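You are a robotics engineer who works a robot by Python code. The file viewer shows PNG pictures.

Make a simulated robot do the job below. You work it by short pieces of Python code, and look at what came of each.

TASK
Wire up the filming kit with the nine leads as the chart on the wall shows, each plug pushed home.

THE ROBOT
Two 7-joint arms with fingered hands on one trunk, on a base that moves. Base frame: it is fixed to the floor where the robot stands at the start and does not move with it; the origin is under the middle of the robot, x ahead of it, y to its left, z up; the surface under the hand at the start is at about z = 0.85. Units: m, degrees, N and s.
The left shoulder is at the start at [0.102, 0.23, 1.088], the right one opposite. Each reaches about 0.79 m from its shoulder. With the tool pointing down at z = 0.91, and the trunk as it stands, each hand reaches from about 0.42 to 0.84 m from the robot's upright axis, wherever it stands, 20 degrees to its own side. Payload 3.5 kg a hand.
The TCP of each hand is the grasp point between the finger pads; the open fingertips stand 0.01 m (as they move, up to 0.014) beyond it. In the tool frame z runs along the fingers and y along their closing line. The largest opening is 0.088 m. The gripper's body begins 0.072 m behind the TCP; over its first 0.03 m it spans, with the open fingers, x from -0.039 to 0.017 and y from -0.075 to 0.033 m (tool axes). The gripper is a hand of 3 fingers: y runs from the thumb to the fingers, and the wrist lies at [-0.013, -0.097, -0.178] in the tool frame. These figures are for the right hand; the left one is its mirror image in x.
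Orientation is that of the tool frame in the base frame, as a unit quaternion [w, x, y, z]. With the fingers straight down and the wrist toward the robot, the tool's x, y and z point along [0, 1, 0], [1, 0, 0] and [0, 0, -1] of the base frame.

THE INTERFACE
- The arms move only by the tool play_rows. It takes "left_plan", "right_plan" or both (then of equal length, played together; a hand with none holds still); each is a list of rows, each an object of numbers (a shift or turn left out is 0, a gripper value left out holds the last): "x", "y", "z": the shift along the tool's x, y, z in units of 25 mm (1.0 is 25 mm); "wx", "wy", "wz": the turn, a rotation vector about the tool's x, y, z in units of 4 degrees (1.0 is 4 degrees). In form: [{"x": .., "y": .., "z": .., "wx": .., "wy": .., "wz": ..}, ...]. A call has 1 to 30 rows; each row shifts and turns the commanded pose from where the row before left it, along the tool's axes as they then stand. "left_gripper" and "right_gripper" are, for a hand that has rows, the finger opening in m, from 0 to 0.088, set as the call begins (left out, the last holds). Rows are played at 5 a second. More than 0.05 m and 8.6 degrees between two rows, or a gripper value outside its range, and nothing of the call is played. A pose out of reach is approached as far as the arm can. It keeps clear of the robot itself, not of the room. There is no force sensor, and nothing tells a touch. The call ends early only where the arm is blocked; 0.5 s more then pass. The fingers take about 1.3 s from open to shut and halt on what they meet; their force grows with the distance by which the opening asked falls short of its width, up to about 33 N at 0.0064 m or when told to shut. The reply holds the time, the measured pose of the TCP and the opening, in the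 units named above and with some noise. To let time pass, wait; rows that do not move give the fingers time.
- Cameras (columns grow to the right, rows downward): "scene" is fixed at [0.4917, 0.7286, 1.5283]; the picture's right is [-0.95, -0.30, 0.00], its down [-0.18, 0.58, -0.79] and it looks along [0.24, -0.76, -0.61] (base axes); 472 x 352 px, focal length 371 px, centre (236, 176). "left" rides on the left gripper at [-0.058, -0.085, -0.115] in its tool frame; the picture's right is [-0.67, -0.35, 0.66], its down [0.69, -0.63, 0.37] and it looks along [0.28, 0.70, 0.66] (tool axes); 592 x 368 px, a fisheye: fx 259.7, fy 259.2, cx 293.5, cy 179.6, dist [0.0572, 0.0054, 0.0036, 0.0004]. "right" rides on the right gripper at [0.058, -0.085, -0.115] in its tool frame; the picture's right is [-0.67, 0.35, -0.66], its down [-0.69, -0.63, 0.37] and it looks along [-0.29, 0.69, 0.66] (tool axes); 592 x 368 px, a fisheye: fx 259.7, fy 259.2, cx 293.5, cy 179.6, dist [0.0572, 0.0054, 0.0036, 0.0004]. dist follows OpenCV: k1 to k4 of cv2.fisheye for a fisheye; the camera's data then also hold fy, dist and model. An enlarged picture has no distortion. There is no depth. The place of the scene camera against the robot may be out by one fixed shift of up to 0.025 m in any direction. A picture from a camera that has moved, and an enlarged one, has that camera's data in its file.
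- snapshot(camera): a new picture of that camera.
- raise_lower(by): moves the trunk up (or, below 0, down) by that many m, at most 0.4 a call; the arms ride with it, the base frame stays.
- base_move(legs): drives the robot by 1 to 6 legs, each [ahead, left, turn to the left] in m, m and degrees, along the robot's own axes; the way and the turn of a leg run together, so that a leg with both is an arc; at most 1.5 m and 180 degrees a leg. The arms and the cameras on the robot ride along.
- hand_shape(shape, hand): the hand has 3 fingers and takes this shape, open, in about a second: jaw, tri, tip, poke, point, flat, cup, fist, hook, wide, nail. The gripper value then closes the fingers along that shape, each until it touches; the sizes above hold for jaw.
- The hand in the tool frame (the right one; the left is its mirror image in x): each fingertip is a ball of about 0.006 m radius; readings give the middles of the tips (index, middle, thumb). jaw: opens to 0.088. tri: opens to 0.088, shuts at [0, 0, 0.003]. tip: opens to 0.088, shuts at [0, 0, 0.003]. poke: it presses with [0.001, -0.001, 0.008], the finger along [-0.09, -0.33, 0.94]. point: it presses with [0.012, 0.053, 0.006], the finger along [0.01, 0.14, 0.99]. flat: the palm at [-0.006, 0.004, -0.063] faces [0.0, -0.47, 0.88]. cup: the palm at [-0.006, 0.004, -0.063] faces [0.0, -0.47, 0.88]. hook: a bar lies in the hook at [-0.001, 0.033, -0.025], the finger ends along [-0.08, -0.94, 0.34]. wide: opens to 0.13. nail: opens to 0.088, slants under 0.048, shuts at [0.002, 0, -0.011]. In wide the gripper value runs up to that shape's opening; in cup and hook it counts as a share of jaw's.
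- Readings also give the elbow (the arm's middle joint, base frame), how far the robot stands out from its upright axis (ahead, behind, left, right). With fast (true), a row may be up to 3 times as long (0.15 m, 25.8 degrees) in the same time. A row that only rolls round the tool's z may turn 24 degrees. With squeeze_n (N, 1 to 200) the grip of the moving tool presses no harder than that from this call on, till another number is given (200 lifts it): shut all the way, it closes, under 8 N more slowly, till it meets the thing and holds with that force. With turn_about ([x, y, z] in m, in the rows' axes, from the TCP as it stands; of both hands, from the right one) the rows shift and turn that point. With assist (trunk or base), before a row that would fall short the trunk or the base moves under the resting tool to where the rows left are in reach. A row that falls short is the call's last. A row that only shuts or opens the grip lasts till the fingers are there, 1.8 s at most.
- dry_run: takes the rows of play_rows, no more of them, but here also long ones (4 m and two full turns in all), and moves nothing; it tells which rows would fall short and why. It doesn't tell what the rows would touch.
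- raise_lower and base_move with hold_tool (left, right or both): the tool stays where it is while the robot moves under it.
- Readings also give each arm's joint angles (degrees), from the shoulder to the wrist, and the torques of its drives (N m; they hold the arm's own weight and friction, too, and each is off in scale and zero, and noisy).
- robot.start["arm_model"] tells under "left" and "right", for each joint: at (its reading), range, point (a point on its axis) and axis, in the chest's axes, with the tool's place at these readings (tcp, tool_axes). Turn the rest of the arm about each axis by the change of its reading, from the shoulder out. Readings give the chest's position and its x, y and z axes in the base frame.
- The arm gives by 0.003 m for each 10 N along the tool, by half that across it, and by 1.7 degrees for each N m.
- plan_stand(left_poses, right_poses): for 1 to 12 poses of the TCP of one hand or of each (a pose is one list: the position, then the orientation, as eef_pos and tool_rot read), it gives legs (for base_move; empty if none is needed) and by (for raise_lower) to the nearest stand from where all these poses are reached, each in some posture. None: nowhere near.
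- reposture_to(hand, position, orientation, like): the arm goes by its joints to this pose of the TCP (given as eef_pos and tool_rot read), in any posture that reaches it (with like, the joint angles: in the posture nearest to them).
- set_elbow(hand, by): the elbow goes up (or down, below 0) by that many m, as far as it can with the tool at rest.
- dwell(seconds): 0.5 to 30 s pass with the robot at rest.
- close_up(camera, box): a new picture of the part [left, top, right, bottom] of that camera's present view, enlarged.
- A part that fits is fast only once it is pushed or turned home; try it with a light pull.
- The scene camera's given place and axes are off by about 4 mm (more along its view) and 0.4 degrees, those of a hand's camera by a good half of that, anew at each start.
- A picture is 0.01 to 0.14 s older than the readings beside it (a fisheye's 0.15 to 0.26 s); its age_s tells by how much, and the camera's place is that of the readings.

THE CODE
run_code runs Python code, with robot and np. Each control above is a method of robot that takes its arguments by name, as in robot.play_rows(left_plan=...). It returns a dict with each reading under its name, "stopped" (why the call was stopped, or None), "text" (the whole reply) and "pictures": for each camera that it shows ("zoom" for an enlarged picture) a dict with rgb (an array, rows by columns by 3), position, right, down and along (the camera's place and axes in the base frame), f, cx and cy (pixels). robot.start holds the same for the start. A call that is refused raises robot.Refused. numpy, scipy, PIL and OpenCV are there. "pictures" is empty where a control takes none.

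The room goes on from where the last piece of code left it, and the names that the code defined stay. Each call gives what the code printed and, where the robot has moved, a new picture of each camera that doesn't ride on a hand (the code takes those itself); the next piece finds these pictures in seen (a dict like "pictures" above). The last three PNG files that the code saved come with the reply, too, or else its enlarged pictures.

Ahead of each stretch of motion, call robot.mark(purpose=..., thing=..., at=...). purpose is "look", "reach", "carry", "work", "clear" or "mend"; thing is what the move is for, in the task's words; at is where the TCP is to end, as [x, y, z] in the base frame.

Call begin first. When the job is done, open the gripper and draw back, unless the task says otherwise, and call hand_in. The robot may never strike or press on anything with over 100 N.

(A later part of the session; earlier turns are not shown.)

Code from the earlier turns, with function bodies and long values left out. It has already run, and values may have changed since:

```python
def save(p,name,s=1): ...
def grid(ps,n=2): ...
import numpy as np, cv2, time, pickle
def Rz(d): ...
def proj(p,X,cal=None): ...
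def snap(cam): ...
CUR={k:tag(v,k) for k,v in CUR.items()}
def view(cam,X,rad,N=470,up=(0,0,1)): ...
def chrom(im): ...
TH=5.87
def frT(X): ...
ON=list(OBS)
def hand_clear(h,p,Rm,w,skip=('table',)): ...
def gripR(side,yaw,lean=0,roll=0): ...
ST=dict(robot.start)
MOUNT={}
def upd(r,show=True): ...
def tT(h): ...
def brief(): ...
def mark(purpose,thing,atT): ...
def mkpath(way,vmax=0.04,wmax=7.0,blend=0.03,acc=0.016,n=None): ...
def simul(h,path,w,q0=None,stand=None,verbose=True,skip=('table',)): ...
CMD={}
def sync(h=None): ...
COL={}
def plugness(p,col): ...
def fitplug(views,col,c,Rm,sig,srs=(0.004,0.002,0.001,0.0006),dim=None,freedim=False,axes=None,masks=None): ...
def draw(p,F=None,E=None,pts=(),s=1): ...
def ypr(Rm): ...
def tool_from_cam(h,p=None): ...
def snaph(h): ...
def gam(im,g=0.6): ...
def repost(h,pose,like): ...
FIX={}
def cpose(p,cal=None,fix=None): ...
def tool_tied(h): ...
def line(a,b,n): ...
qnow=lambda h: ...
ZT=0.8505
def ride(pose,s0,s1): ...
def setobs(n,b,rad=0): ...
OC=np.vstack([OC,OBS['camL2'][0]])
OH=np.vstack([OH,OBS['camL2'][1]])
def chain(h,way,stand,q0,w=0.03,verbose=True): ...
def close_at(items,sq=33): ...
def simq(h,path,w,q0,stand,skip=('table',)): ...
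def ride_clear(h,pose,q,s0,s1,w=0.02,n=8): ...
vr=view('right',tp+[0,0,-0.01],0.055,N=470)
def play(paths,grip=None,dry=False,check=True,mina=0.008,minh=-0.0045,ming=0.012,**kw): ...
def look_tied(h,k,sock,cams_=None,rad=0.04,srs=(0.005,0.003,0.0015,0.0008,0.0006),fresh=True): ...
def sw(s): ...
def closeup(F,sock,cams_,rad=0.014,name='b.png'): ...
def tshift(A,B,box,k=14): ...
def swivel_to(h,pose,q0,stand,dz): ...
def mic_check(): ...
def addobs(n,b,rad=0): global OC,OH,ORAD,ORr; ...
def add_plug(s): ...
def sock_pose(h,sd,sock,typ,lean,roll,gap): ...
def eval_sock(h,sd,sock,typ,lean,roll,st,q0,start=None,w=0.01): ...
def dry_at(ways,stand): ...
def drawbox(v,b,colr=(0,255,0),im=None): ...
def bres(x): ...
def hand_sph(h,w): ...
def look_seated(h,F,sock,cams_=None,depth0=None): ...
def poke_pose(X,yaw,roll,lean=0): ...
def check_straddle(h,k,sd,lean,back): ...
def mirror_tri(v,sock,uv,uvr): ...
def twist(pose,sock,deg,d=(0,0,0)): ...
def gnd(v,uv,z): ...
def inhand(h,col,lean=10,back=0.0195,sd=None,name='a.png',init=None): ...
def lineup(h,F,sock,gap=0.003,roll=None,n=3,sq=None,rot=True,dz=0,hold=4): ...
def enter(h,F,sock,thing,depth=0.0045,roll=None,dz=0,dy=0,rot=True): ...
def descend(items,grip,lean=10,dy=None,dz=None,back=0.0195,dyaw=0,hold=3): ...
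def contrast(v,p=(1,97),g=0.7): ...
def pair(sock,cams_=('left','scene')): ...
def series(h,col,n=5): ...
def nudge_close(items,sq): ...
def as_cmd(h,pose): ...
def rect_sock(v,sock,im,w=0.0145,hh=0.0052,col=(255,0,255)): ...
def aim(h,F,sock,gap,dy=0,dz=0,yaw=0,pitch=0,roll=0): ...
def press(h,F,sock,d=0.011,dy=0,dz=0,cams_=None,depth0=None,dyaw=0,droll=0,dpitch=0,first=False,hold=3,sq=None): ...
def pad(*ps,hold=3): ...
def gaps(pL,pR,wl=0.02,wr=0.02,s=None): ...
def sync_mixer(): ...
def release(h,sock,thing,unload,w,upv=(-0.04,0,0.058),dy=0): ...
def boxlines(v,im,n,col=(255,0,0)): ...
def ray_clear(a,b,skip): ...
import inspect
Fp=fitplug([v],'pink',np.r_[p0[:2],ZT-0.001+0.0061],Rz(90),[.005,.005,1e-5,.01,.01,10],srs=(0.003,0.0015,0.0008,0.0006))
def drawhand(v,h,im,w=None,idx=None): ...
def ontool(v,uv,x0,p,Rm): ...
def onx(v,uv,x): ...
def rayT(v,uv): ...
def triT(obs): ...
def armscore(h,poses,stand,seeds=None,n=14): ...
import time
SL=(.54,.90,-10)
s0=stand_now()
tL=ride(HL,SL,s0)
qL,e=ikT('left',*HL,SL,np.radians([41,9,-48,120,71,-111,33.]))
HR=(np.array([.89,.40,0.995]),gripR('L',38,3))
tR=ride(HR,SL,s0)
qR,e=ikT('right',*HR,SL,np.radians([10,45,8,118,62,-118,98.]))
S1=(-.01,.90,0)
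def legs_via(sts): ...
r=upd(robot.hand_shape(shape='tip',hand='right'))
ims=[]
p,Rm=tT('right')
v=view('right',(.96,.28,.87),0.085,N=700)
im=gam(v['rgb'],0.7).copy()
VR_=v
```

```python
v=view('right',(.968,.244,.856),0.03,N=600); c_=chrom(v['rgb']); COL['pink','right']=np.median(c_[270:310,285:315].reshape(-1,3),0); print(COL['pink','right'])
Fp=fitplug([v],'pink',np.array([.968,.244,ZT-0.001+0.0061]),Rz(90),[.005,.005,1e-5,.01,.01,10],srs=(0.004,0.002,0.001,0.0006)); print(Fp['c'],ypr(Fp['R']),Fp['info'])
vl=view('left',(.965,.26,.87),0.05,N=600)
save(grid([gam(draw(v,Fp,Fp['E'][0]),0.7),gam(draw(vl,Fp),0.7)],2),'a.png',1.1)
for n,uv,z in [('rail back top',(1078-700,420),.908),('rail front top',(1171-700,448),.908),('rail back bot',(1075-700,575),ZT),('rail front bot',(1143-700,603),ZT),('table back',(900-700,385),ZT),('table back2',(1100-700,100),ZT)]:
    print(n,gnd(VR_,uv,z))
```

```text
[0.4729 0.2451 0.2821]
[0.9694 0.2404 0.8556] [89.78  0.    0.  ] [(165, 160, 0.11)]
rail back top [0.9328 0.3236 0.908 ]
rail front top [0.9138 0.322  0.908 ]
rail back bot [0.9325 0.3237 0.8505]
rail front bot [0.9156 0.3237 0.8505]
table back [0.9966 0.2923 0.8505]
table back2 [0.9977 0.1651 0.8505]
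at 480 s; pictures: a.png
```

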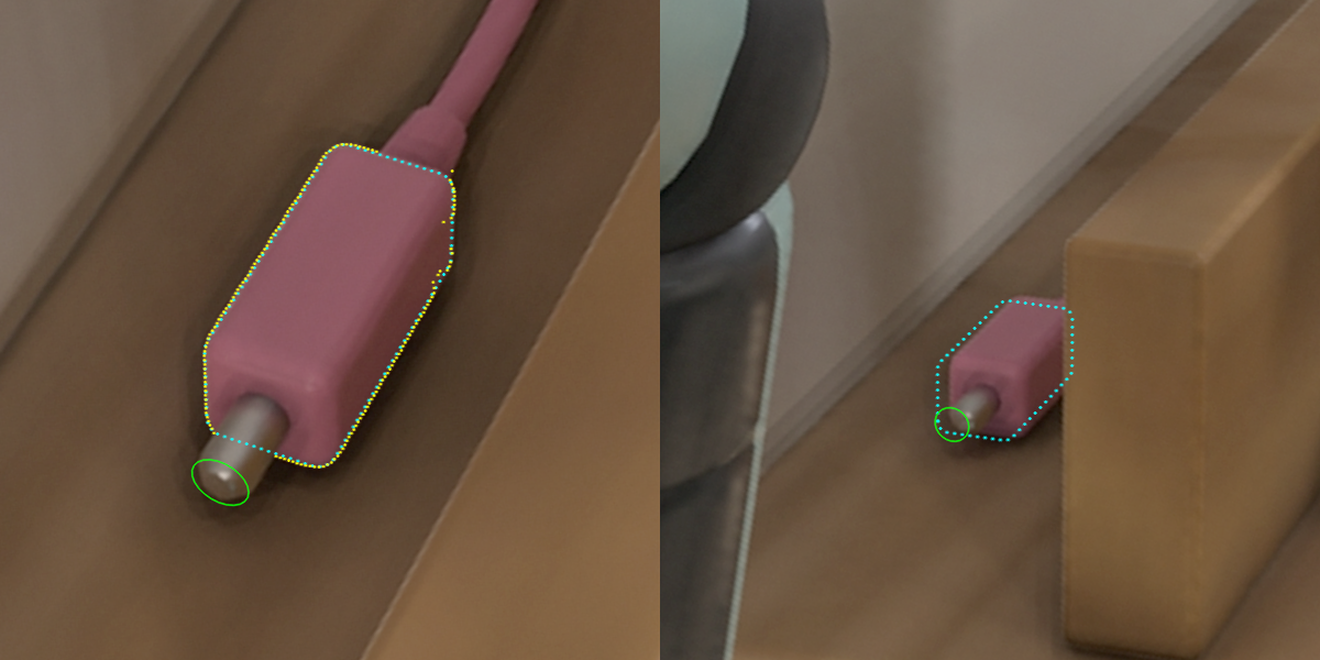

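```python
RAIL0=(OC[ON.index('rail')].copy(),OH[ON.index('rail')].copy(),np.eye(3))
setobs('rail',(np.array([.9238,-.204,.878]),np.array([.009,.528,.03]),np.eye(3)),0)
setobs('wallB',(np.array([1.105,0,1.25]),np.array([0.1,2,1.25]),np.eye(3)),0)
RG=gripR('L',44,0); HOV=(np.array([.960,.2425,.932]),RG)
pR=mkpath([CMD['right'],(HOV[0]+[-.008,.015,.03],RG),HOV],vmax=0.03)+[HOV]*4
simul('right',pR,0.03); print(gaps([CMD['left']]*len(pR),pR)[-1])
mark('reach','pink lead',(.9694,.2404,.8605))
play({'right':pR},{'right':0.03}); brief(); print(ST['right_fingertips'])
snaph('left'); snaph('right')
for c_ in ('left','right'): FIX[(c_,CUR[c_]['ep'])]=np.zeros(6)
p,Rm=tT('right'); vl=view('left',p+[0,0,0.0],0.095,N=700); vr=view('right',(.965,.245,.885),0.06,N=700)
save(grid([gam(vl['rgb'],0.7),gam(draw(vr,Fp),0.7)],2),'a.png',1)
```

```text
right 12 rows; hand (0.0043, 'wallB', 3, 7) arm (0.0397, 'lampP', 10, 6) ikerr 0.0 margin (29, 4, 0) q [ 28.  48.  -2.  72.  51. -81.  55.] elbow [0.616 0.404 1.079]
0.257
Traceback (most recent call last):
  File "code377", line 8, in <module>
    play({'right':pR},{'right':0.03}); brief(); print(ST['right_fingertips'])
    ~~~~^^^^^^^^^^^^^^^^^^^^^^^^^^^^^
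  File "code131", line 14, in play
    if ca[0]<min(mina if ca[1]!='micH' else -0.002,a0-0.002) or ch[0]<minh: raise Short('GUARD %s row %d arm %s hand %s'%(h,i,ca,ch))
                                                                            ^^^^^^^^^^^^^^^^^^^^^^^^^^^^^^^^^^^^^^^^^^^^^^^^^^^^^^^^^
Short: GUARD right row 7 arm (0.0397, 'lampP', 10) hand (-0.0052, 'wallB', 3)
at 480 s; pictures: none, as the robot has not moved
```

```python
print([hand_clear('right',p,R_,0.08)[0] for p,R_ in pR])
play({'right':pR},{'right':0.03},minh=-0.006); brief(); print(ST['right_fingertips'])
snaph('left'); snaph('right')
for c_ in ('left','right'): FIX[(c_,CUR[c_]['ep'])]=np.zeros(6)
p,Rm=tT('right'); vl=view('left',p+[0,0,0.0],0.095,N=700); vr=view('right',(.965,.245,.885),0.06,N=700)
save(grid([gam(vl['rgb'],0.7),gam(draw(vr,Fp),0.7)],2),'a.png',1)
```

```text
[0.0763, 0.0647, 0.0492, 0.0337, 0.0183, 0.0042, -0.0031, -0.0052, -0.0052, -0.0052, -0.0052, -0.0052]
t 483.1 stand [  0.537   0.881 -11.87 ] chest [0.4364, 0.9302, 1.2454]
  left [0.836  0.7337 0.9998] w 0.0211 q [42.8, 11.8, -49.5, 120.9, 71.5, -108.2, 34.0] elbow [0.829 1.078 1.027]
  right [0.9582 0.2412 0.9332] w 0.0296 q [26.4, 48.6, -0.8, 73.7, 50.7, -81.4, 55.5] elbow [0.608 0.402 1.077]
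[[-0.0002, 0.0202, 0.002], [-0.0081, -0.0025, -0.0399], [0.0004, -0.0226, 0.0028]]
at 483 s; pictures: scene, a.png
```

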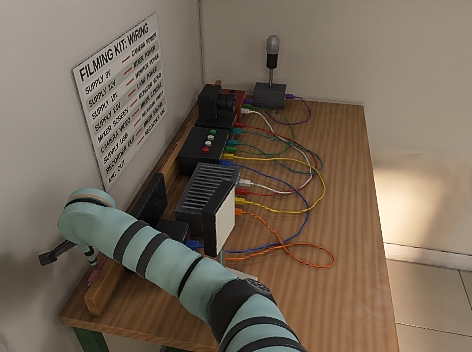

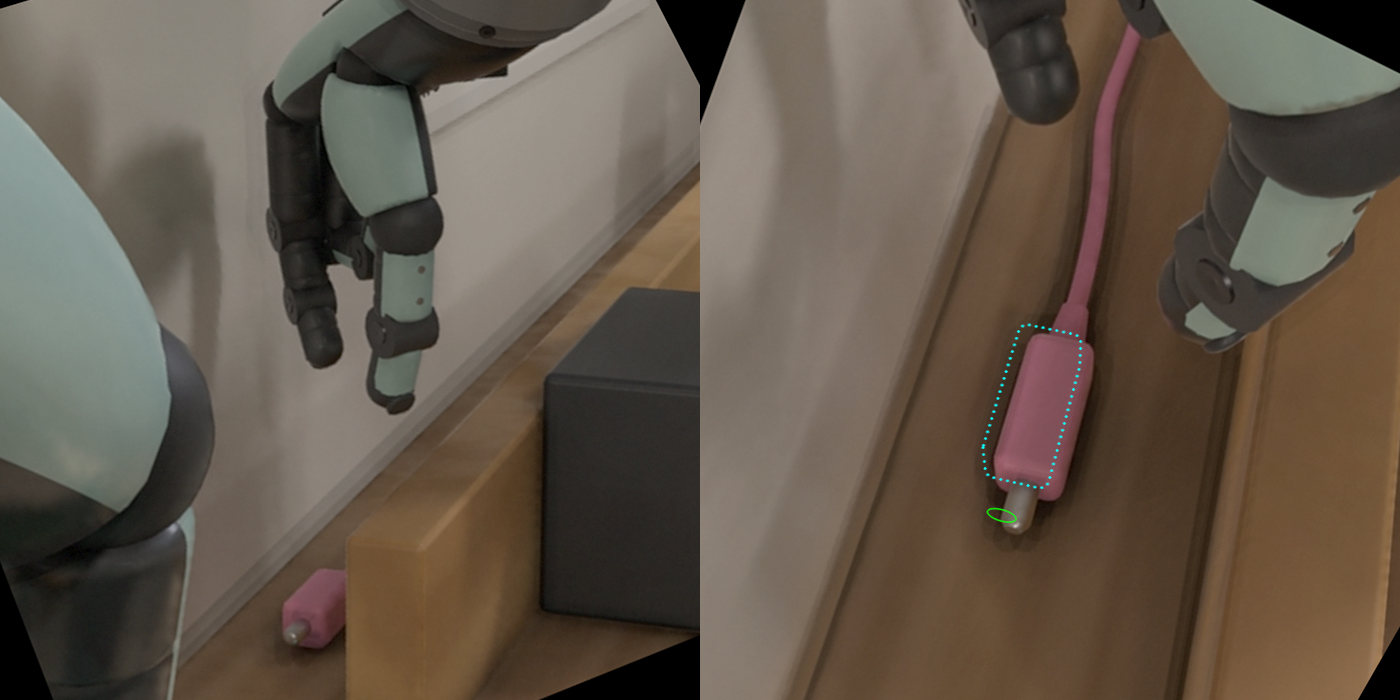

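```python
v=view('right',(.9665,.243,.856),0.028,N=600)
Fp=fitplug([v],'pink',np.array([.9665,.243,ZT-0.001+0.0061]),Rz(90),[.005,.005,.002,.01,.01,10],srs=(0.003,0.002,0.001,0.0006)); print(Fp['c'],ypr(Fp['R']),Fp['info'])
v_=view('left',(.9665,.243,.856),0.028,N=600)
Fq=fitplug([v,v_],'pink',Fp['c'],Fp['R'],[.005,.005,.004,.01,.01,10],srs=(0.003,0.002,0.001,0.0006)); print(Fq['c'],ypr(Fq['R']),Fq['info'])
for n,uv,z in [('rail bot',(1185-700,600),ZT),('rail top',(1213-700,560),.908),('rail top2',(1243-700,370),.908),('table back',(850-700,572),ZT),('table back2',(990-700,175),ZT)]:
    print(n,gnd(vr,uv,z))
tp,tR=tT('right'); print('cam',cpose(vr)[0], tp, ypr(tR))
vv=view('right',tp+tR@[0,0.005,-0.03],0.055,N=700); im=gam(vv['rgb'],0.6).copy()
p,Rm=tool_from_cam('right') if False else tT('right')
def dot(v,im,X,r,col=(255,0,0)):
    u=proj(v,np.array([X]))[0]; cv2.circle(im,tuple(np.round(u).astype(int).tolist()),max(1,int(r/np.linalg.norm(X-cpose(v)[0])*v['f'])),col,1)
TIPM=[((-0.0002,.0202,.002),.0062),((.002,.026,-.010),.0065),((.006,.031,-.032),.0075),((.011,.022,-.069),.008),((0.0004,-.0226,.0028),.0062),((0,-.032,-.014),.0075),((0,-.034,-.038),.0095)]
iml=gam(vl['rgb'],0.6).copy()
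for X_,r_ in TIPM: dot(vv,im,p+Rm@X_,r_); dot(vl,iml,p+Rm@X_,r_)
save(grid([im,iml],2),'a.png',1)
save(grid([gam(draw(v,Fp,Fp['E'][0]),0.7),gam(draw(v_,Fp),0.7)],2),'b.png',.8)
```

```text
[0.9665 0.243  0.8572] [89.69  0.   -0.  ] [(189, 132, 0.09)]
[0.9663 0.2433 0.8578] [89.85  0.   -0.  ] [(188, 139, 0.09), (111, 101, 0.07)]
rail bot [0.9334 0.2707 0.8505]
rail top [0.9331 0.2855 0.908 ]
rail top2 [0.9335 0.2556 0.908 ]
table back [0.9945 0.28   0.8505]
table back2 [0.9943 0.1817 0.8505]
cam [0.9415 0.3428 1.048 ] [0.9582 0.2412 0.9332] [ 43.82  -0.21 179.9 ]
at 483 s; pictures: a.png, b.png
```

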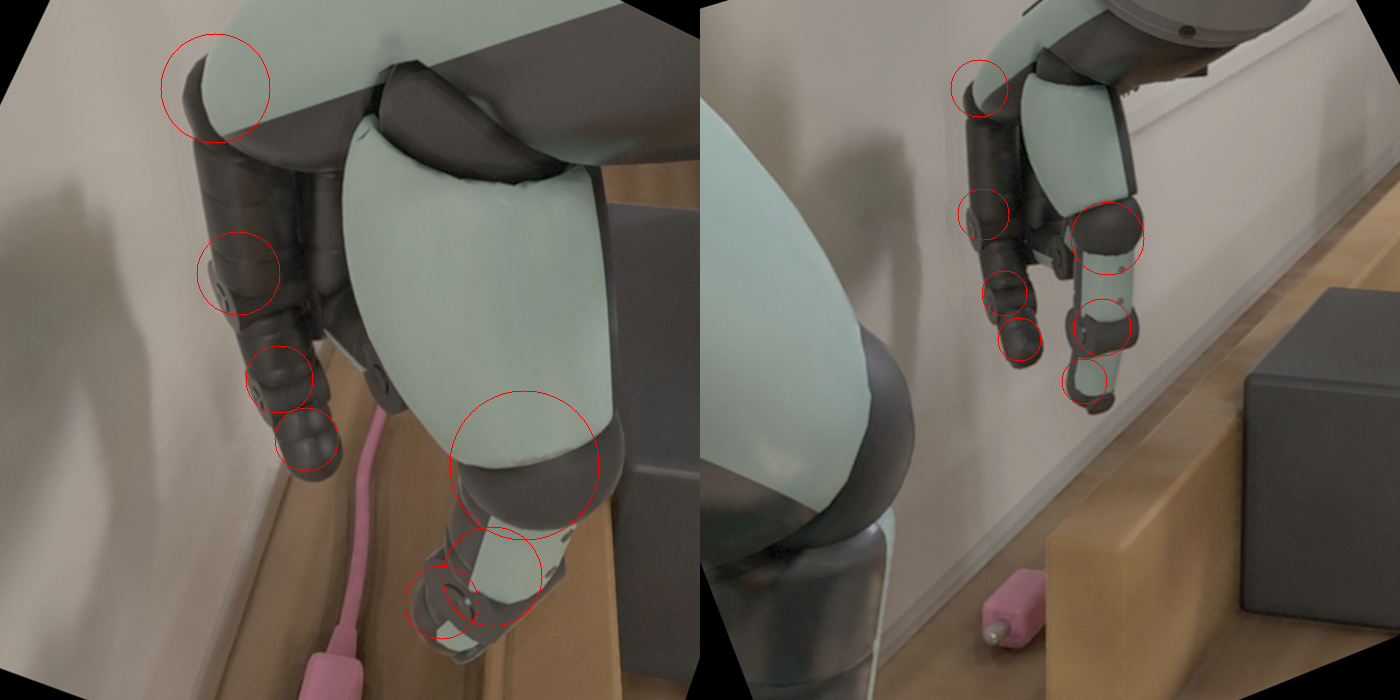

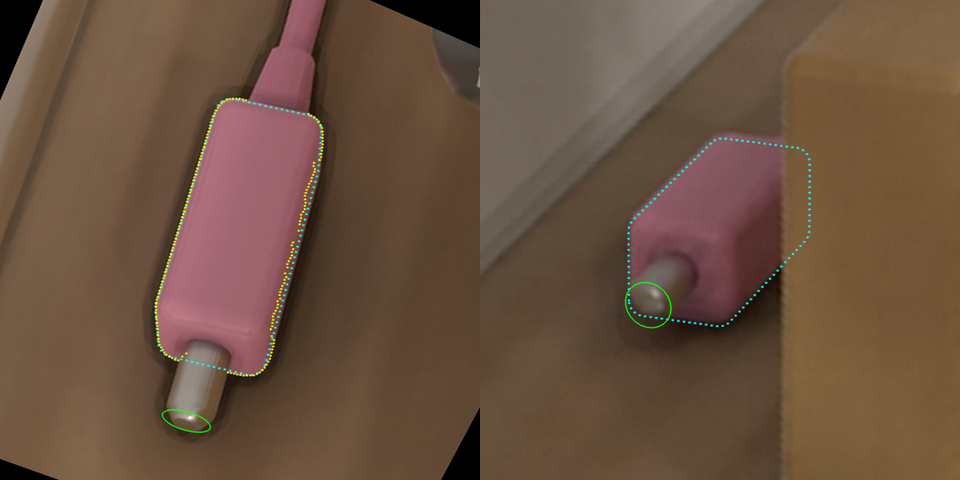

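```python
def ony(v,uv,y):
    t,d=rayT(v,uv); return t+d*(y-t[1])/d[1]
tp,tR=tT('right')
for n,uv,u in [('tmcp',(623,455),.0245),('thenar',(611,400),.025),('thenar up',(602,200),.024),('tip',(565,575),.025),('ttip in',(413,605),.0166),('ipip',(203,272),-.019),('imcp',(183,95),-.009),('itip in',(342,450),-.0147),('itip out',(277,450),-.0147)]:
    print(n,((ony(vv,uv,tp[1]+u)-tp)*1000).round(1))
print(robot.start['pictures']['right'].keys())
print(MOUNT['right'][-3:] if isinstance(MOUNT['right'],list) else MOUNT['right'])
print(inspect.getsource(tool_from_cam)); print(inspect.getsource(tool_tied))
```

```text
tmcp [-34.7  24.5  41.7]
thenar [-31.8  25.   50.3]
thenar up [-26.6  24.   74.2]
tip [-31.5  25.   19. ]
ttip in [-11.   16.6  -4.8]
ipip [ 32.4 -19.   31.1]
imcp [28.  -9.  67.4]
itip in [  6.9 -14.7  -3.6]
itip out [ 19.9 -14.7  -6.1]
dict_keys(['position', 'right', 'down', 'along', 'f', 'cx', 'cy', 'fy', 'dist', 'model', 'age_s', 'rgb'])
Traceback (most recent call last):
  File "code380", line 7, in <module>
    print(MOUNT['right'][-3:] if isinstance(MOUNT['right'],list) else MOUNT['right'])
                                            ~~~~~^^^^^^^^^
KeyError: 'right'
at 483 s; pictures: none, as the robot has not moved
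```

```python
PLG=np.array([.9664,.2432,.8574]); RG=gripR('L',42.5,0)
tp,tR=tT('right'); off=CMD['right'][0]-tp
tg=np.array([PLG[0]+.0024,PLG[1]-.0018,.879]); t=(tg+off,RG)
pR=mkpath([CMD['right'],(t[0]+[0,0,.034],RG),t],vmax=0.014,blend=0.015,acc=0.008)+[t]*4
print([(p*1000).round(1).tolist() for p,_ in pR])
play({'right':pR},minh=-0.0075); brief()
def gaplook():
    snaph('left'); snaph('right')
    for c_ in ('left','right'): FIX[(c_,CUR[c_]['ep'])]=np.zeros(6)
    tp,tR=tT('right'); vl=view('left',tp+[0,0,0.02],0.06,N=700); vr=view('right',tp+[-.003,0.003,0.015],0.052,N=700)
    save(grid([gam(vl['rgb'],0.6),gam(vr['rgb'],0.6)],2),'a.png',1); return vl,vr
vl,vr=gaplook()
```

```text
[[962.0, 242.5, 928.2], [967.0, 242.7, 918.0], [970.1, 242.7, 905.9], [970.6, 242.7, 893.5], [970.6, 242.7, 882.1], [970.6, 242.7, 877.8], [970.6, 242.7, 877.8], [970.6, 242.7, 877.8], [970.6, 242.7, 877.8], [970.6, 242.7, 877.8]]
t 485.2 stand [  0.537   0.882 -11.87 ] chest [0.4365, 0.9303, 1.2454]
  left [0.8361 0.7338 0.9997] w 0.0211 q [42.8, 11.8, -49.5, 120.9, 71.5, -108.2, 34.0] elbow [0.829 1.078 1.027]
  right [0.9701 0.2451 0.8769] w 0.0296 q [28.3, 44.4, -4.5, 63.9, 43.5, -70.9, 53.2] elbow [0.629 0.417 1.067]
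at 485 s; pictures: scene, a.png
```

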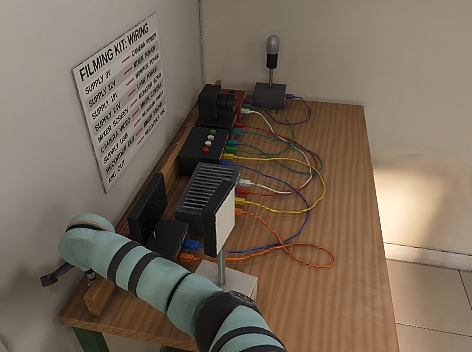

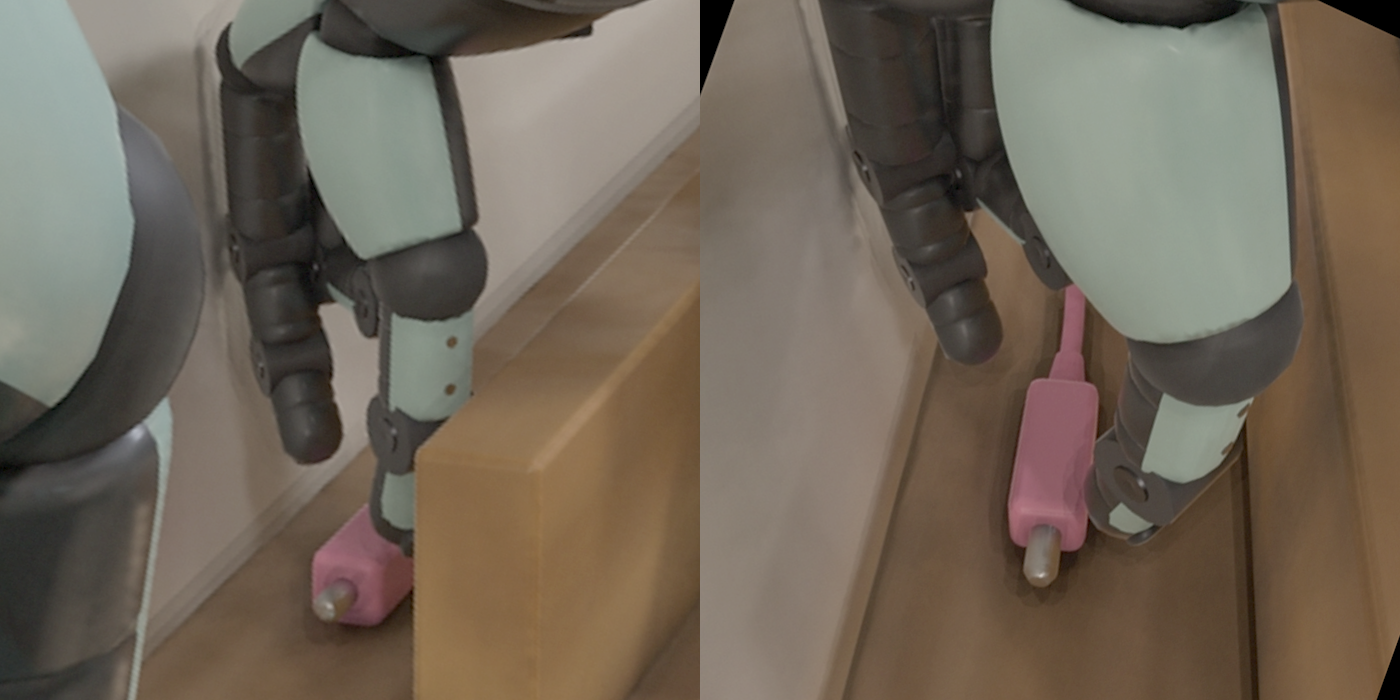

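```python
def gapfit(c0):
    v=view('right',c0,0.028,N=600)
    F_=fitplug([v],'pink',np.array(c0),Rz(90),[.005,.005,.002,.01,.01,10],srs=(0.004,0.002,0.001,0.0006))
    tp,tR=tool_from_cam('right'); print('plug',F_['c'],ypr(F_['R']),F_['info'],'tool',tp,'plug-tool',((F_['c']-tp)*1000).round(1))
    return F_,v,tp,tR
Fp,v,tp,tR=gapfit(PLG)
for n,uv,z in [('rail bot',(1252-700,600),Fp['c'][2]-.0061),('table back',(862-700,560),Fp['c'][2]-.0061)]:
    print(n,((gnd(vr,uv,z)-tp)*1000).round(1))
for n,uv,u in [('tmcp',(603,320),.0255),('tip',(545,450),.026),('ttip in',(387,490),.017),('ipip',(145,135),-.019),('itip in',(302,335),-.0147),('itip low',(272,364),-.0165),('ttip low',(440,545),.021)]:
    print(n,((ony(vr,uv,tp[1]+u)-tp)*1000).round(1))
save(gam(draw(v,Fp,Fp['E'][0]),0.7),'a.png',1); print(ST['right_fingertips'],CMD['right'][0])
```

```text
plug [0.9665 0.2433 0.8586] [89.66 -0.    0.  ] [(184, 174, 0.06)] tool [0.9712 0.2438 0.8776] plug-tool [ -4.7  -0.5 -19. ]
rail bot [-39.4  19.8 -25.1]
table back [ 26.2  19.5 -25.1]
tmcp [-34.   25.5  44.3]
tip [-31.1  26.   21.8]
ttip in [-11.3  17.   -2.4]
ipip [ 30.  -19.   33.8]
itip in [  6.4 -14.7  -2.8]
itip low [ 12.7 -16.5 -13. ]
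ttip low [-20.   21.   -9.9]
[[-0.0002, 0.0202, 0.002], [-0.0081, -0.0025, -0.0399], [0.0004, -0.0226, 0.0028]] [0.9706 0.2427 0.8778]
at 485 s; pictures: a.png
```

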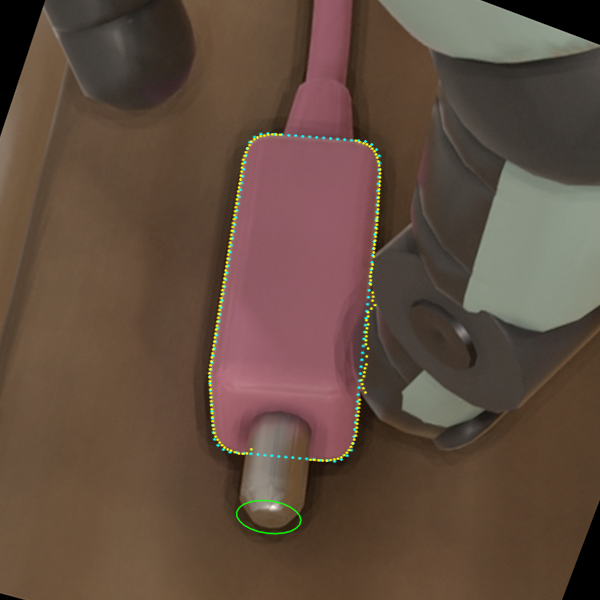

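```python
a=CMD['right']; t=(a[0]+[-.0024,-.0026,-.0143],a[1]); m=(a[0]+[-.0022,-.0018,-.004],a[1])
play({'right':[m]+line(m,t,3)+[t]*4},minh=-0.0075,check=False)
vl,vr=gaplook(); Fp,v,tp,tR=gapfit(Fp['c']); print(ST['right_fingertips'])
```

```text
plug [0.9668 0.2432 0.8572] [89.93 -0.   -0.  ] [(186, 151, 0.07)] tool [0.9682 0.2428 0.8641] plug-tool [-1.4  0.4 -6.9]
[[-0.0002, 0.0202, 0.002], [-0.0081, -0.0025, -0.0399], [0.0004, -0.0226, 0.0028]]
at 487 s; pictures: scene, a.png
```

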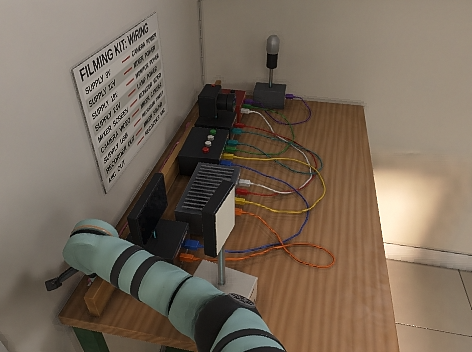

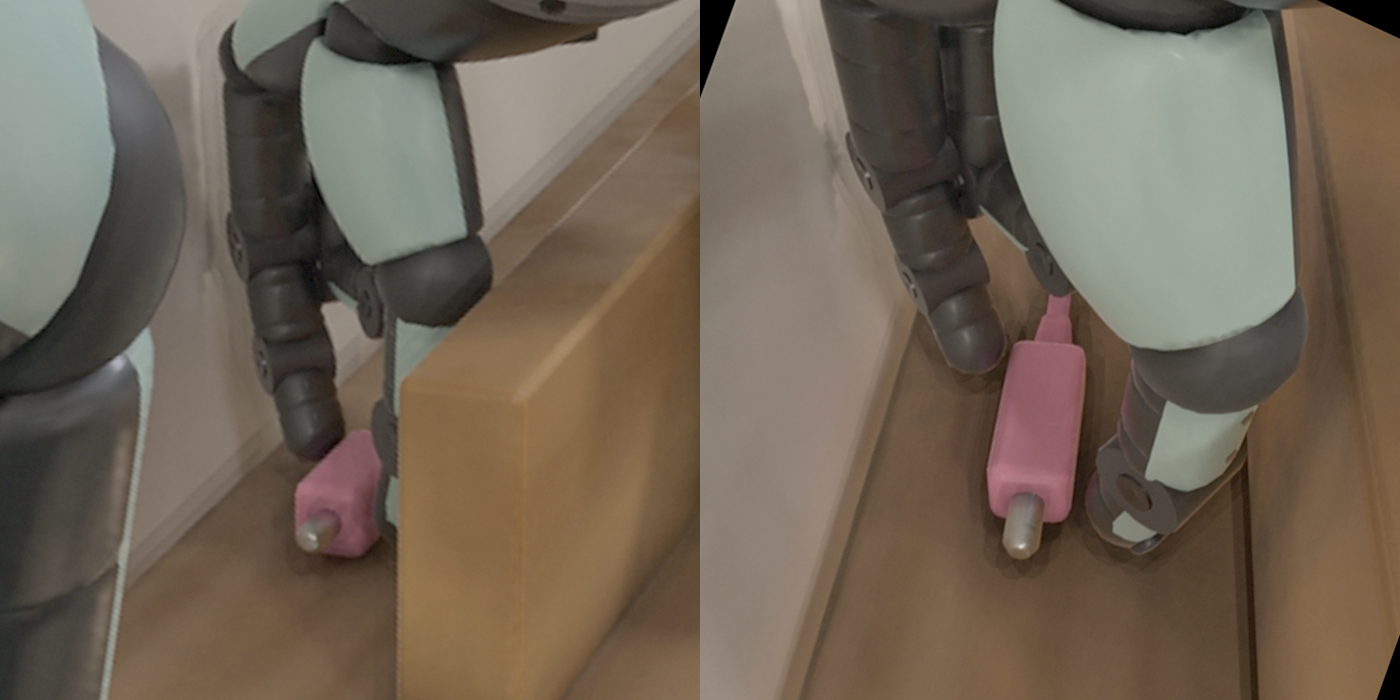

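```python
Xi,e=triT([(vl,(312,431)),(vr,(273,342))]); Xp,e2=triT([(vl,(313,541)),(vr,(321,549))]); Xf,e3=triT([(vl,(297,489)),(vr,(289,468))])
print('index',Xi,e,'pin tip',Xp,e2,'front top corner',Xf,e3); print('index-pin',((Xi-Xp)*1000).round(1),'index-tool',((Xi-tp)*1000).round(1))
v1=view('left',Fp['c']+[.004,0,.004],.028,N=600); v2=view('right',Fp['c']+[.0,0,.004],.028,N=600)
save(grid([gam(draw(v1,Fp),.55),gam(draw(v2,Fp),.55)],2),'a.png',1.15)
```

```text
index [0.9796 0.2296 0.8624] [0.23, 0.23] pin tip [0.966  0.267  0.8578] [0.5, 0.5] front top corner [0.9726 0.2562 0.8623] [0.23, 0.23]
index-pin [ 13.6 -37.4   4.7] index-tool [ 11.5 -13.2  -1.7]
at 487 s; pictures: a.png
```

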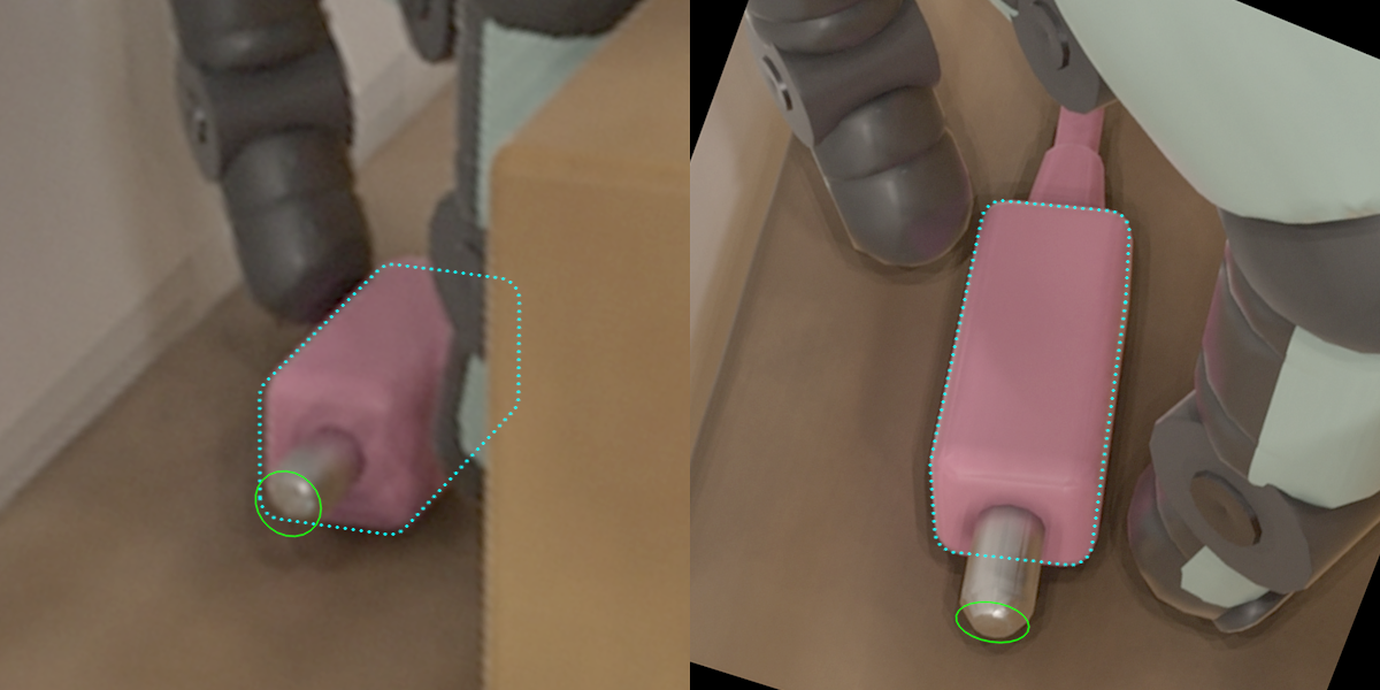

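```python
a=CMD['right']; t=(a[0]+[.0003,-.0012,-.0032],a[1])
play({'right':line(a,t,2)+[t]*1},minh=-0.0075,check=False)
play({'right':[t]*9},{'right':0.0},minh=-0.0075,check=False,squeeze_n=10)
print(ST['right_width'],ST['right_fingertips'])
vl,vr=gaplook()
```

```text
0.0149 [[0.0008, 0.0118, 0.0026], [-0.008, -0.0015, -0.0489], [-0.0001, -0.01, 0.0019]]
at 490 s; pictures: scene, a.png
```

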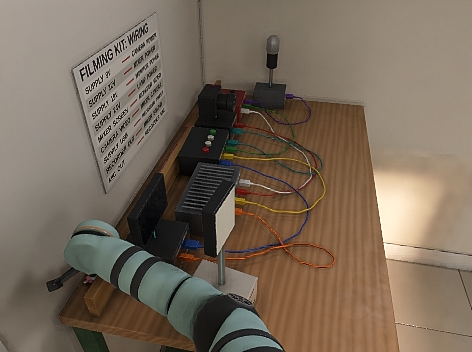

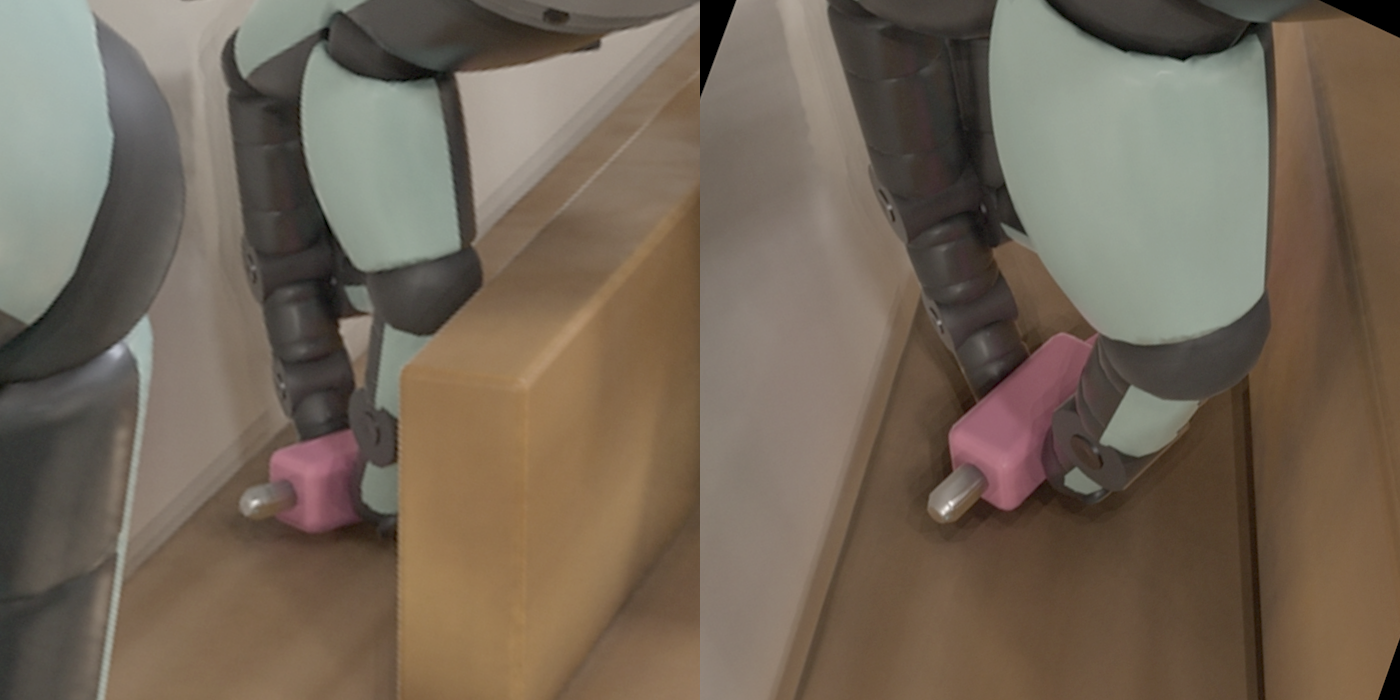

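```python
tp,tR=tool_from_cam('right'); v2=view('right',tp+[0,0,-.003],.028,N=600); v1=view('left',tp+[0,0,-.003],.028,N=600)
Fp=fitplug([v2],'pink',tp+[0,0,-.0035],Rz(43),[.004,.004,.002,5,5,10],srs=(0.003,0.002,0.001,0.0006)); print(Fp['c'],ypr(Fp['R']),Fp['info'],(tR.T@(Fp['c']-tp)*1000).round(1),ypr(tR.T@Fp['R']))
save(grid([gam(draw(v1,Fp),.55),gam(draw(v2,Fp,Fp['E'][0]),.55)],2),'a.png',1.0)
a=CMD['right']; p0=a[0]
W1=[a,(p0+[-.001,0,.075],a[1]),(np.array([.957,.255,1.02]),gripR('L',42,8)),(np.array([.955,.268,1.18]),gripR('L',32,32))]
W2=[W1[-1],(np.array([.955,.28,1.42]),gripR('L',15,62)),(np.array([.953,.288,1.65]),gripR('L',0,84))]
p1=mkpath(W1,vmax=0.03,acc=0.008,blend=0.03); p2=mkpath(W2,vmax=0.03,acc=0.008)
q=simul('right',p1,0.012); q=simul('right',p2,0.012,q0=q)
print([hand_clear('right',p,R_,0.012)[:2] for p,R_ in p1+p2][::2])
play({'right':mkpath(W1+W2[1:],vmax=0.045,acc=.03)},dry=True)
```

```text
[0.9681 0.2412 0.858 ] [59.26 -1.62  2.36] [(120, 112, 0.05)] [ 0.2 -1.9  0.9] [ -16.67    1.68 -177.64]
right 15 rows; hand (-0.0002, 'wallB', 3, 0) arm (0.0243, 'lampP', 10, 8) ikerr 0.0002 margin (54, 4, 12) q [  33.   57.   20.   90.   80. -107.   86.] elbow [0.613 0.37  1.134]
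right 20 rows; hand (0.0316, 'wallB', 1, 0) arm (0.0375, 'lampP', 8, 0) ikerr 0.0001 margin (47, 7, 15) q [ 100.   64.   -3.   66.   54. -102.  125.] elbow [0.699 0.414 1.38 ]
[(-0.0002, 'wallB'), (0.0002, 'wallB'), (0.0034, 'wallB'), (0.0121, 'wallB'), (0.0188, 'wallB'), (0.0248, 'wallB'), (0.0298, 'wallB'), (0.0314, 'wallB'), (0.0321, 'wallB'), (0.0329, 'wallB'), (0.0336, 'wallB'), (0.0345, 'wallB'), (0.0355, 'wallB'), (0.0369, 'wallB'), (0.0385, 'wallB'), (0.0401, 'wallB'), (0.0415, 'wallB'), (0.042, 'wallB')]
DRY ok
at 490 s; pictures: scene, a.png
```

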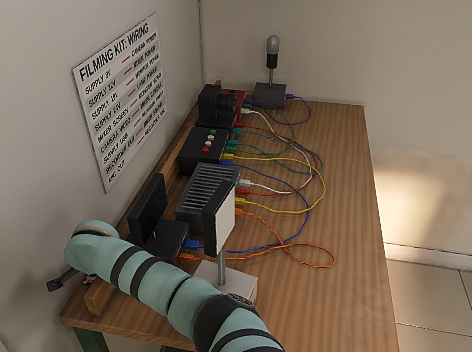

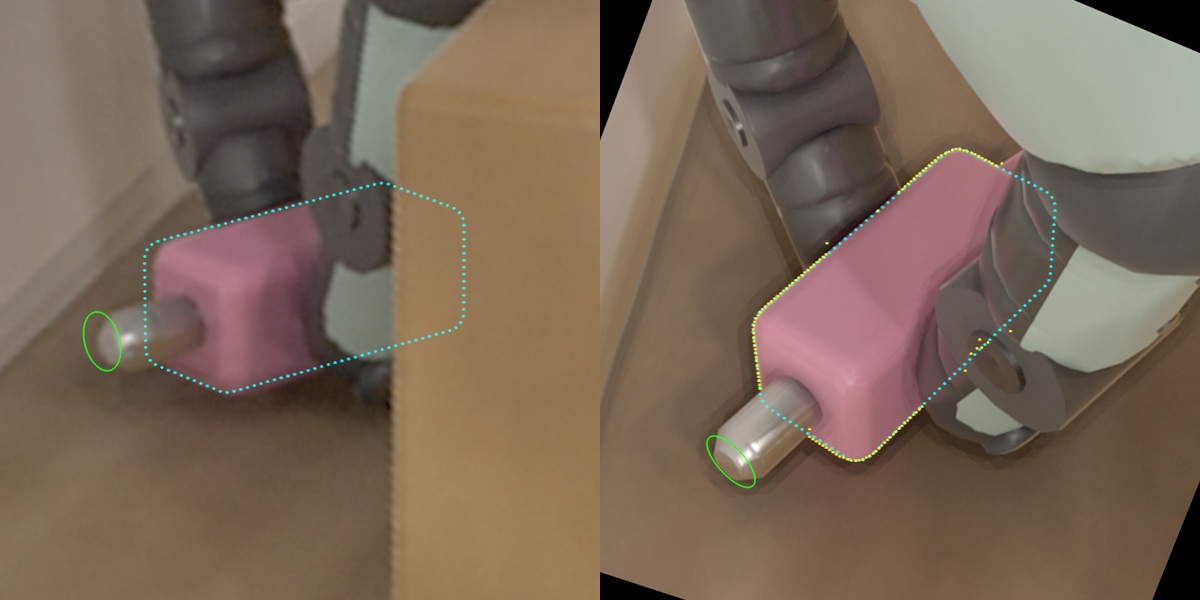

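```python
for y1,y2,yw in [(.285,.32,42),(.285,.32,30),(.30,.34,42),(.30,.34,30)]:
    W1=[a,(p0+[-.001,0,.065],a[1]),(np.array([.96,y1,1.0]),gripR('L',42*.5+yw*.5,8)),(np.array([.96,y2,1.17]),gripR('L',yw,30))]
    W2=[W1[-1],(np.array([.957,.31,1.42]),gripR('L',15,62)),(np.array([.955,.29,1.65]),gripR('L',0,84))]
    p1=mkpath(W1,vmax=0.03,acc=0.008,blend=0.03); p2=mkpath(W2,vmax=0.03,acc=0.008)
    q=simul('right',p1,0.012); q=simul('right',p2,0.012,q0=q)
```

```text
right 15 rows; hand (-0.0002, 'wallB', 3, 0) arm (0.0261, 'monS', 15, 0) ikerr 0.0002 margin (48, 4, 12) q [  32.   55.   18.   96.   85. -109.   84.] elbow [0.615 0.376 1.123]
right 20 rows; hand (0.021, 'wallB', 3, 0) arm (0.0419, 'lampP', 8, 0) ikerr 0.0002 margin (44, 7, 13) q [ 100.   64.   -5.   66.   54. -101.  126.] elbow [0.698 0.413 1.381]
right 15 rows; hand (-0.0002, 'wallB', 3, 0) arm (0.0261, 'monS', 15, 0) ikerr 0.0002 margin (43, 4, 13) q [  34.   51.   18.  101.   77. -118.   98.] elbow [0.63  0.388 1.109]
right 20 rows; hand (0.0269, 'wallB', 1, 0) arm (0.0396, 'lampP', 6, 5) ikerr 0.0002 margin (42, 4, 2) q [ 100.   61.    0.   66.   51. -103.  123.] elbow [0.709 0.421 1.379]
right 15 rows; hand (-0.0002, 'wallB', 3, 0) arm (0.0261, 'monS', 15, 0) ikerr 0.0002 margin (44, 4, 12) q [  32.   54.   17.  100.   85. -112.   88.] elbow [0.618 0.38  1.117]
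right 20 rows; hand (0.021, 'wallB', 3, 0) arm (0.041, 'lampP', 6, 5) ikerr 0.0002 margin (43, 4, 2) q [ 100.   64.   -4.   66.   54. -102.  125.] elbow [0.7   0.415 1.38 ]
right 15 rows; hand (-0.0002, 'wallB', 3, 0) arm (0.0261, 'monS', 15, 0) ikerr 0.0002 margin (39, 4, 13) q [  34.   49.   17.  105.   78. -122.  103.] elbow [0.635 0.394 1.103]
right 20 rows; hand (0.0269, 'wallB', 1, 0) arm (0.0412, 'lampP', 6, 5) ikerr 0.0002 margin (39, 4, 0) q [ 100.   61.    1.   66.   50. -103.  123.] elbow [0.712 0.422 1.378]
at 490 s; pictures: none, as the robot has not moved
```

```python
W1=[a,(p0+[-.001,0,.065],a[1]),(np.array([.96,.285,1.0]),gripR('L',36,8)),(np.array([.96,.32,1.17]),gripR('L',30,30))]
p1=mkpath(W1,vmax=0.03,acc=0.008,blend=0.03); print([(p*1000).round(1).tolist() for p,_ in p1[:6]])
mark('carry','pink lead',(.955,.29,1.65))
play({'right':p1+[p1[-1]]*2}); brief(); print(ST['right_fingertips'])
snaph('left'); snaph('right')
tp,tR=tT('right'); v2=view('right',tp,.035,N=470); v1=view('left',(.95,.25,1.02),.22,N=470); v3=view('scene',(.95,.05,.95),.3,N=470)
save(grid([gam(v['rgb'],.7) for v in (v2,v1,v3)],3),'a.png',1)
```

```text
[[968.4, 238.9, 864.8], [968.3, 238.9, 876.9], [967.9, 239.0, 896.5], [967.1, 241.8, 923.4], [965.1, 253.6, 949.0], [962.7, 268.3, 973.0]]
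t 493.7 stand [  0.537   0.882 -11.87 ] chest [0.4362, 0.9303, 1.2459]
  left [0.8361 0.7338 0.9998] w 0.0211 q [42.7, 11.8, -49.5, 120.8, 71.4, -108.1, 33.9] elbow [0.829 1.078 1.027]
  right [0.959  0.3201 1.1704] w 0.015 q [31.9, 53.1, 17.3, 102.3, 78.5, -116.7, 99.4] elbow [0.622 0.383 1.115]
[[0.0007, 0.0105, 0.0026], [-0.008, -0.0015, -0.0489], [0.0008, -0.0104, 0.0014]]
at 494 s; pictures: scene, a.png
```

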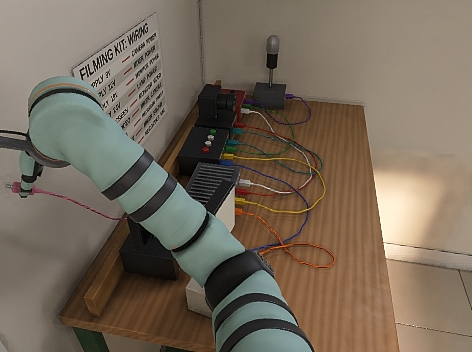

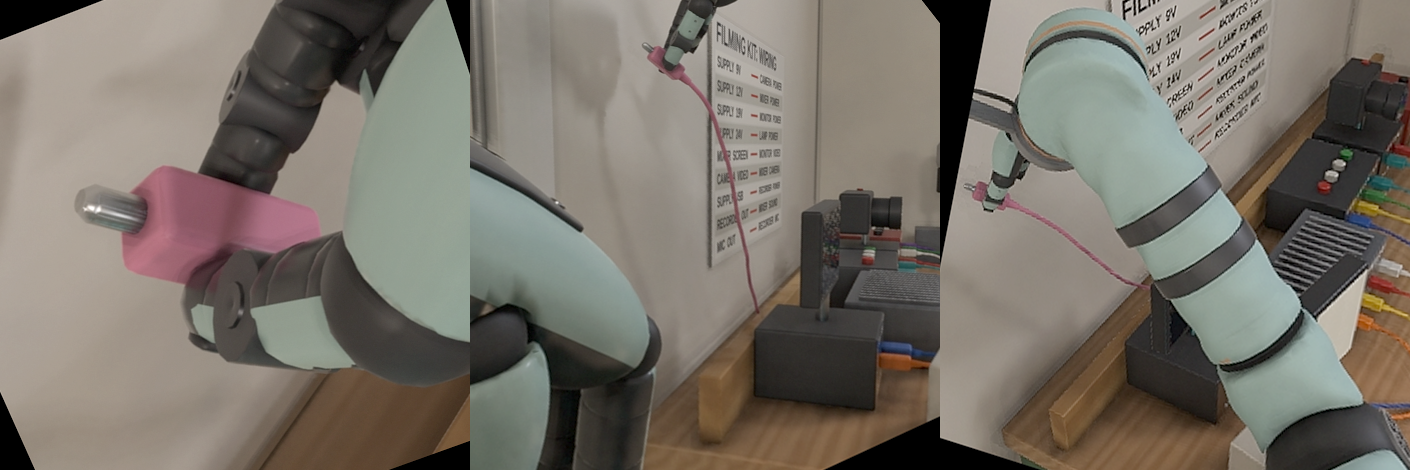

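```python
W2=[CMD['right'],(np.array([.964,.315,1.42]),gripR('L',15,62)),(np.array([.964,.285,1.65]),gripR('L',0,84))]
p2=mkpath(W2,vmax=0.026,acc=0.005); simul('right',p2,0.012)
play({'right':p2+[p2[-1]]*3}); brief(); print(ST['right_fingertips'])
def hanglook(X=(.95,.27,.97),rad=.14):
    snaph('left'); snaph('right'); snap('scene')
    tp,tR=tT('right'); vs=[view('right',tp,.035,N=470),view('left',X,rad,N=470),view('scene',X,rad,N=470)]
    save(grid([gam(v['rgb'],.7) for v in vs if v is not None],3),'a.png',1); return vs
vs=hanglook()
```

```text
right 24 rows; hand (0.0266, 'wallB', 0, 8) arm (0.0395, 'lampP', 6, 7) ikerr 0.0002 margin (43, 4, 0) q [ 101.   61.   -1.   63.   50. -100.  122.] elbow [0.709 0.422 1.382]
t 500.2 stand [  0.536   0.882 -11.87 ] chest [0.4354, 0.9311, 1.2461]
  left [0.8361 0.7338 0.9998] w 0.0211 q [42.7, 11.8, -49.6, 120.8, 71.3, -108.1, 33.8] elbow [0.829 1.078 1.027]
  right [0.9609 0.2863 1.6508] w 0.0149 q [99.9, 61.7, -0.8, 65.2, 50.6, -102.0, 123.2] elbow [0.71  0.417 1.38 ]
[[0.0018, 0.0108, 0.0022], [-0.008, -0.0015, -0.0489], [0.0005, -0.0096, 0.0023]]
at 500 s; pictures: scene, a.png
```

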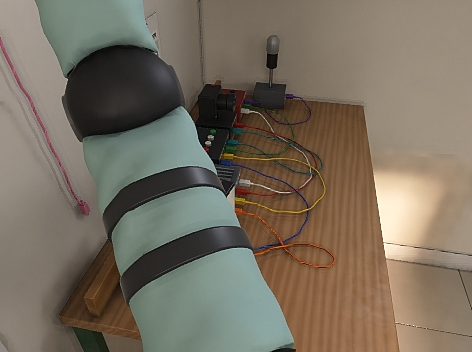

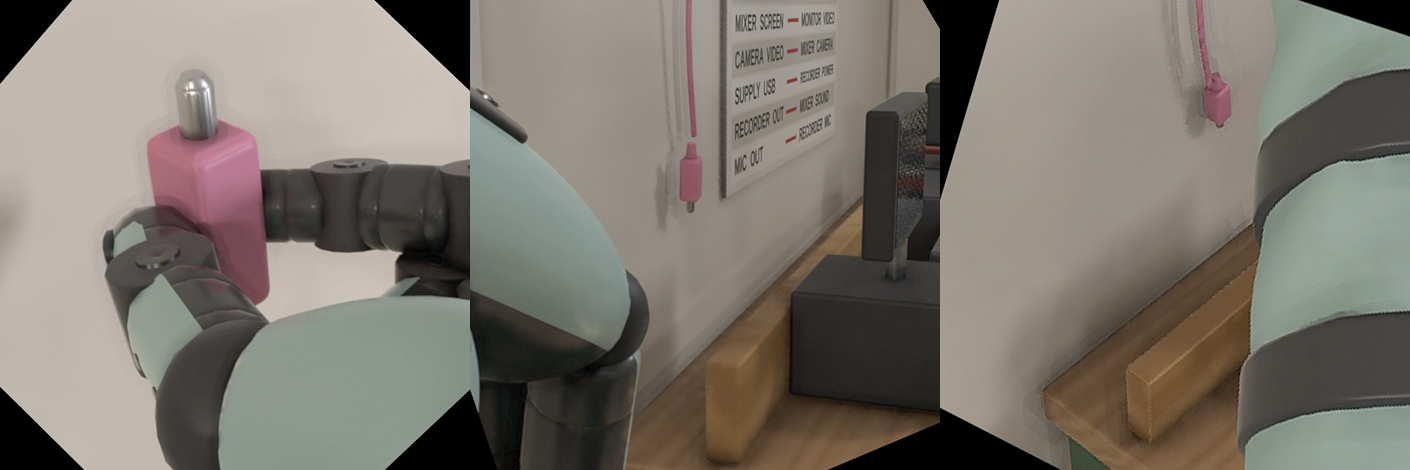

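```python
def pinkpx(p,lowest=True):
    A=plugness(p,'pink'); c_=chrom(p['rgb']); m=((np.linalg.norm(c_-COL['pink',p['cam']],axis=-1)<0.05)&(c_[...,2]>c_[...,1]+0.015)).astype(np.uint8)
    d=cv2.distanceTransform(m,cv2.DIST_L2,3); d=cv2.GaussianBlur(d,(0,0),2); y,x=np.unravel_index(d.argmax(),d.shape); return (x,y),d.max()
out=[]
for i in range(8):
    v1=view('left',(.95,.27,.99),.16,N=470); v3=view('scene',(.95,.27,.99),.16,N=470)
    X_,e=triT([(v1,pinkpx(v1)[0]),(v3,pinkpx(v3)[0])]); print(robot.snapshot(camera='left').get('clock'),X_,e); out.append(v1['rgb']); time.sleep(0.1)
save(grid(out,4),'a.png',0.7)
```

```text
None [0.9415 0.3413 1.0057] [2.49, 2.49]
None [0.9521 0.3507 0.9876] [1.83, 1.83]
None [0.99   0.2255 0.976 ] [3.36, 3.36]
None [0.9763 0.23   0.9982] [2.35, 2.35]
None [0.9382 0.3475 1.0065] [1.38, 1.38]
None [0.9506 0.3558 0.9865] [4.39, 4.39]
None [0.993  0.2322 0.9692] [4.13, 4.13]
None [0.9879 0.2109 0.9838] [4.0, 4.0]
at 507 s; pictures: a.png
```

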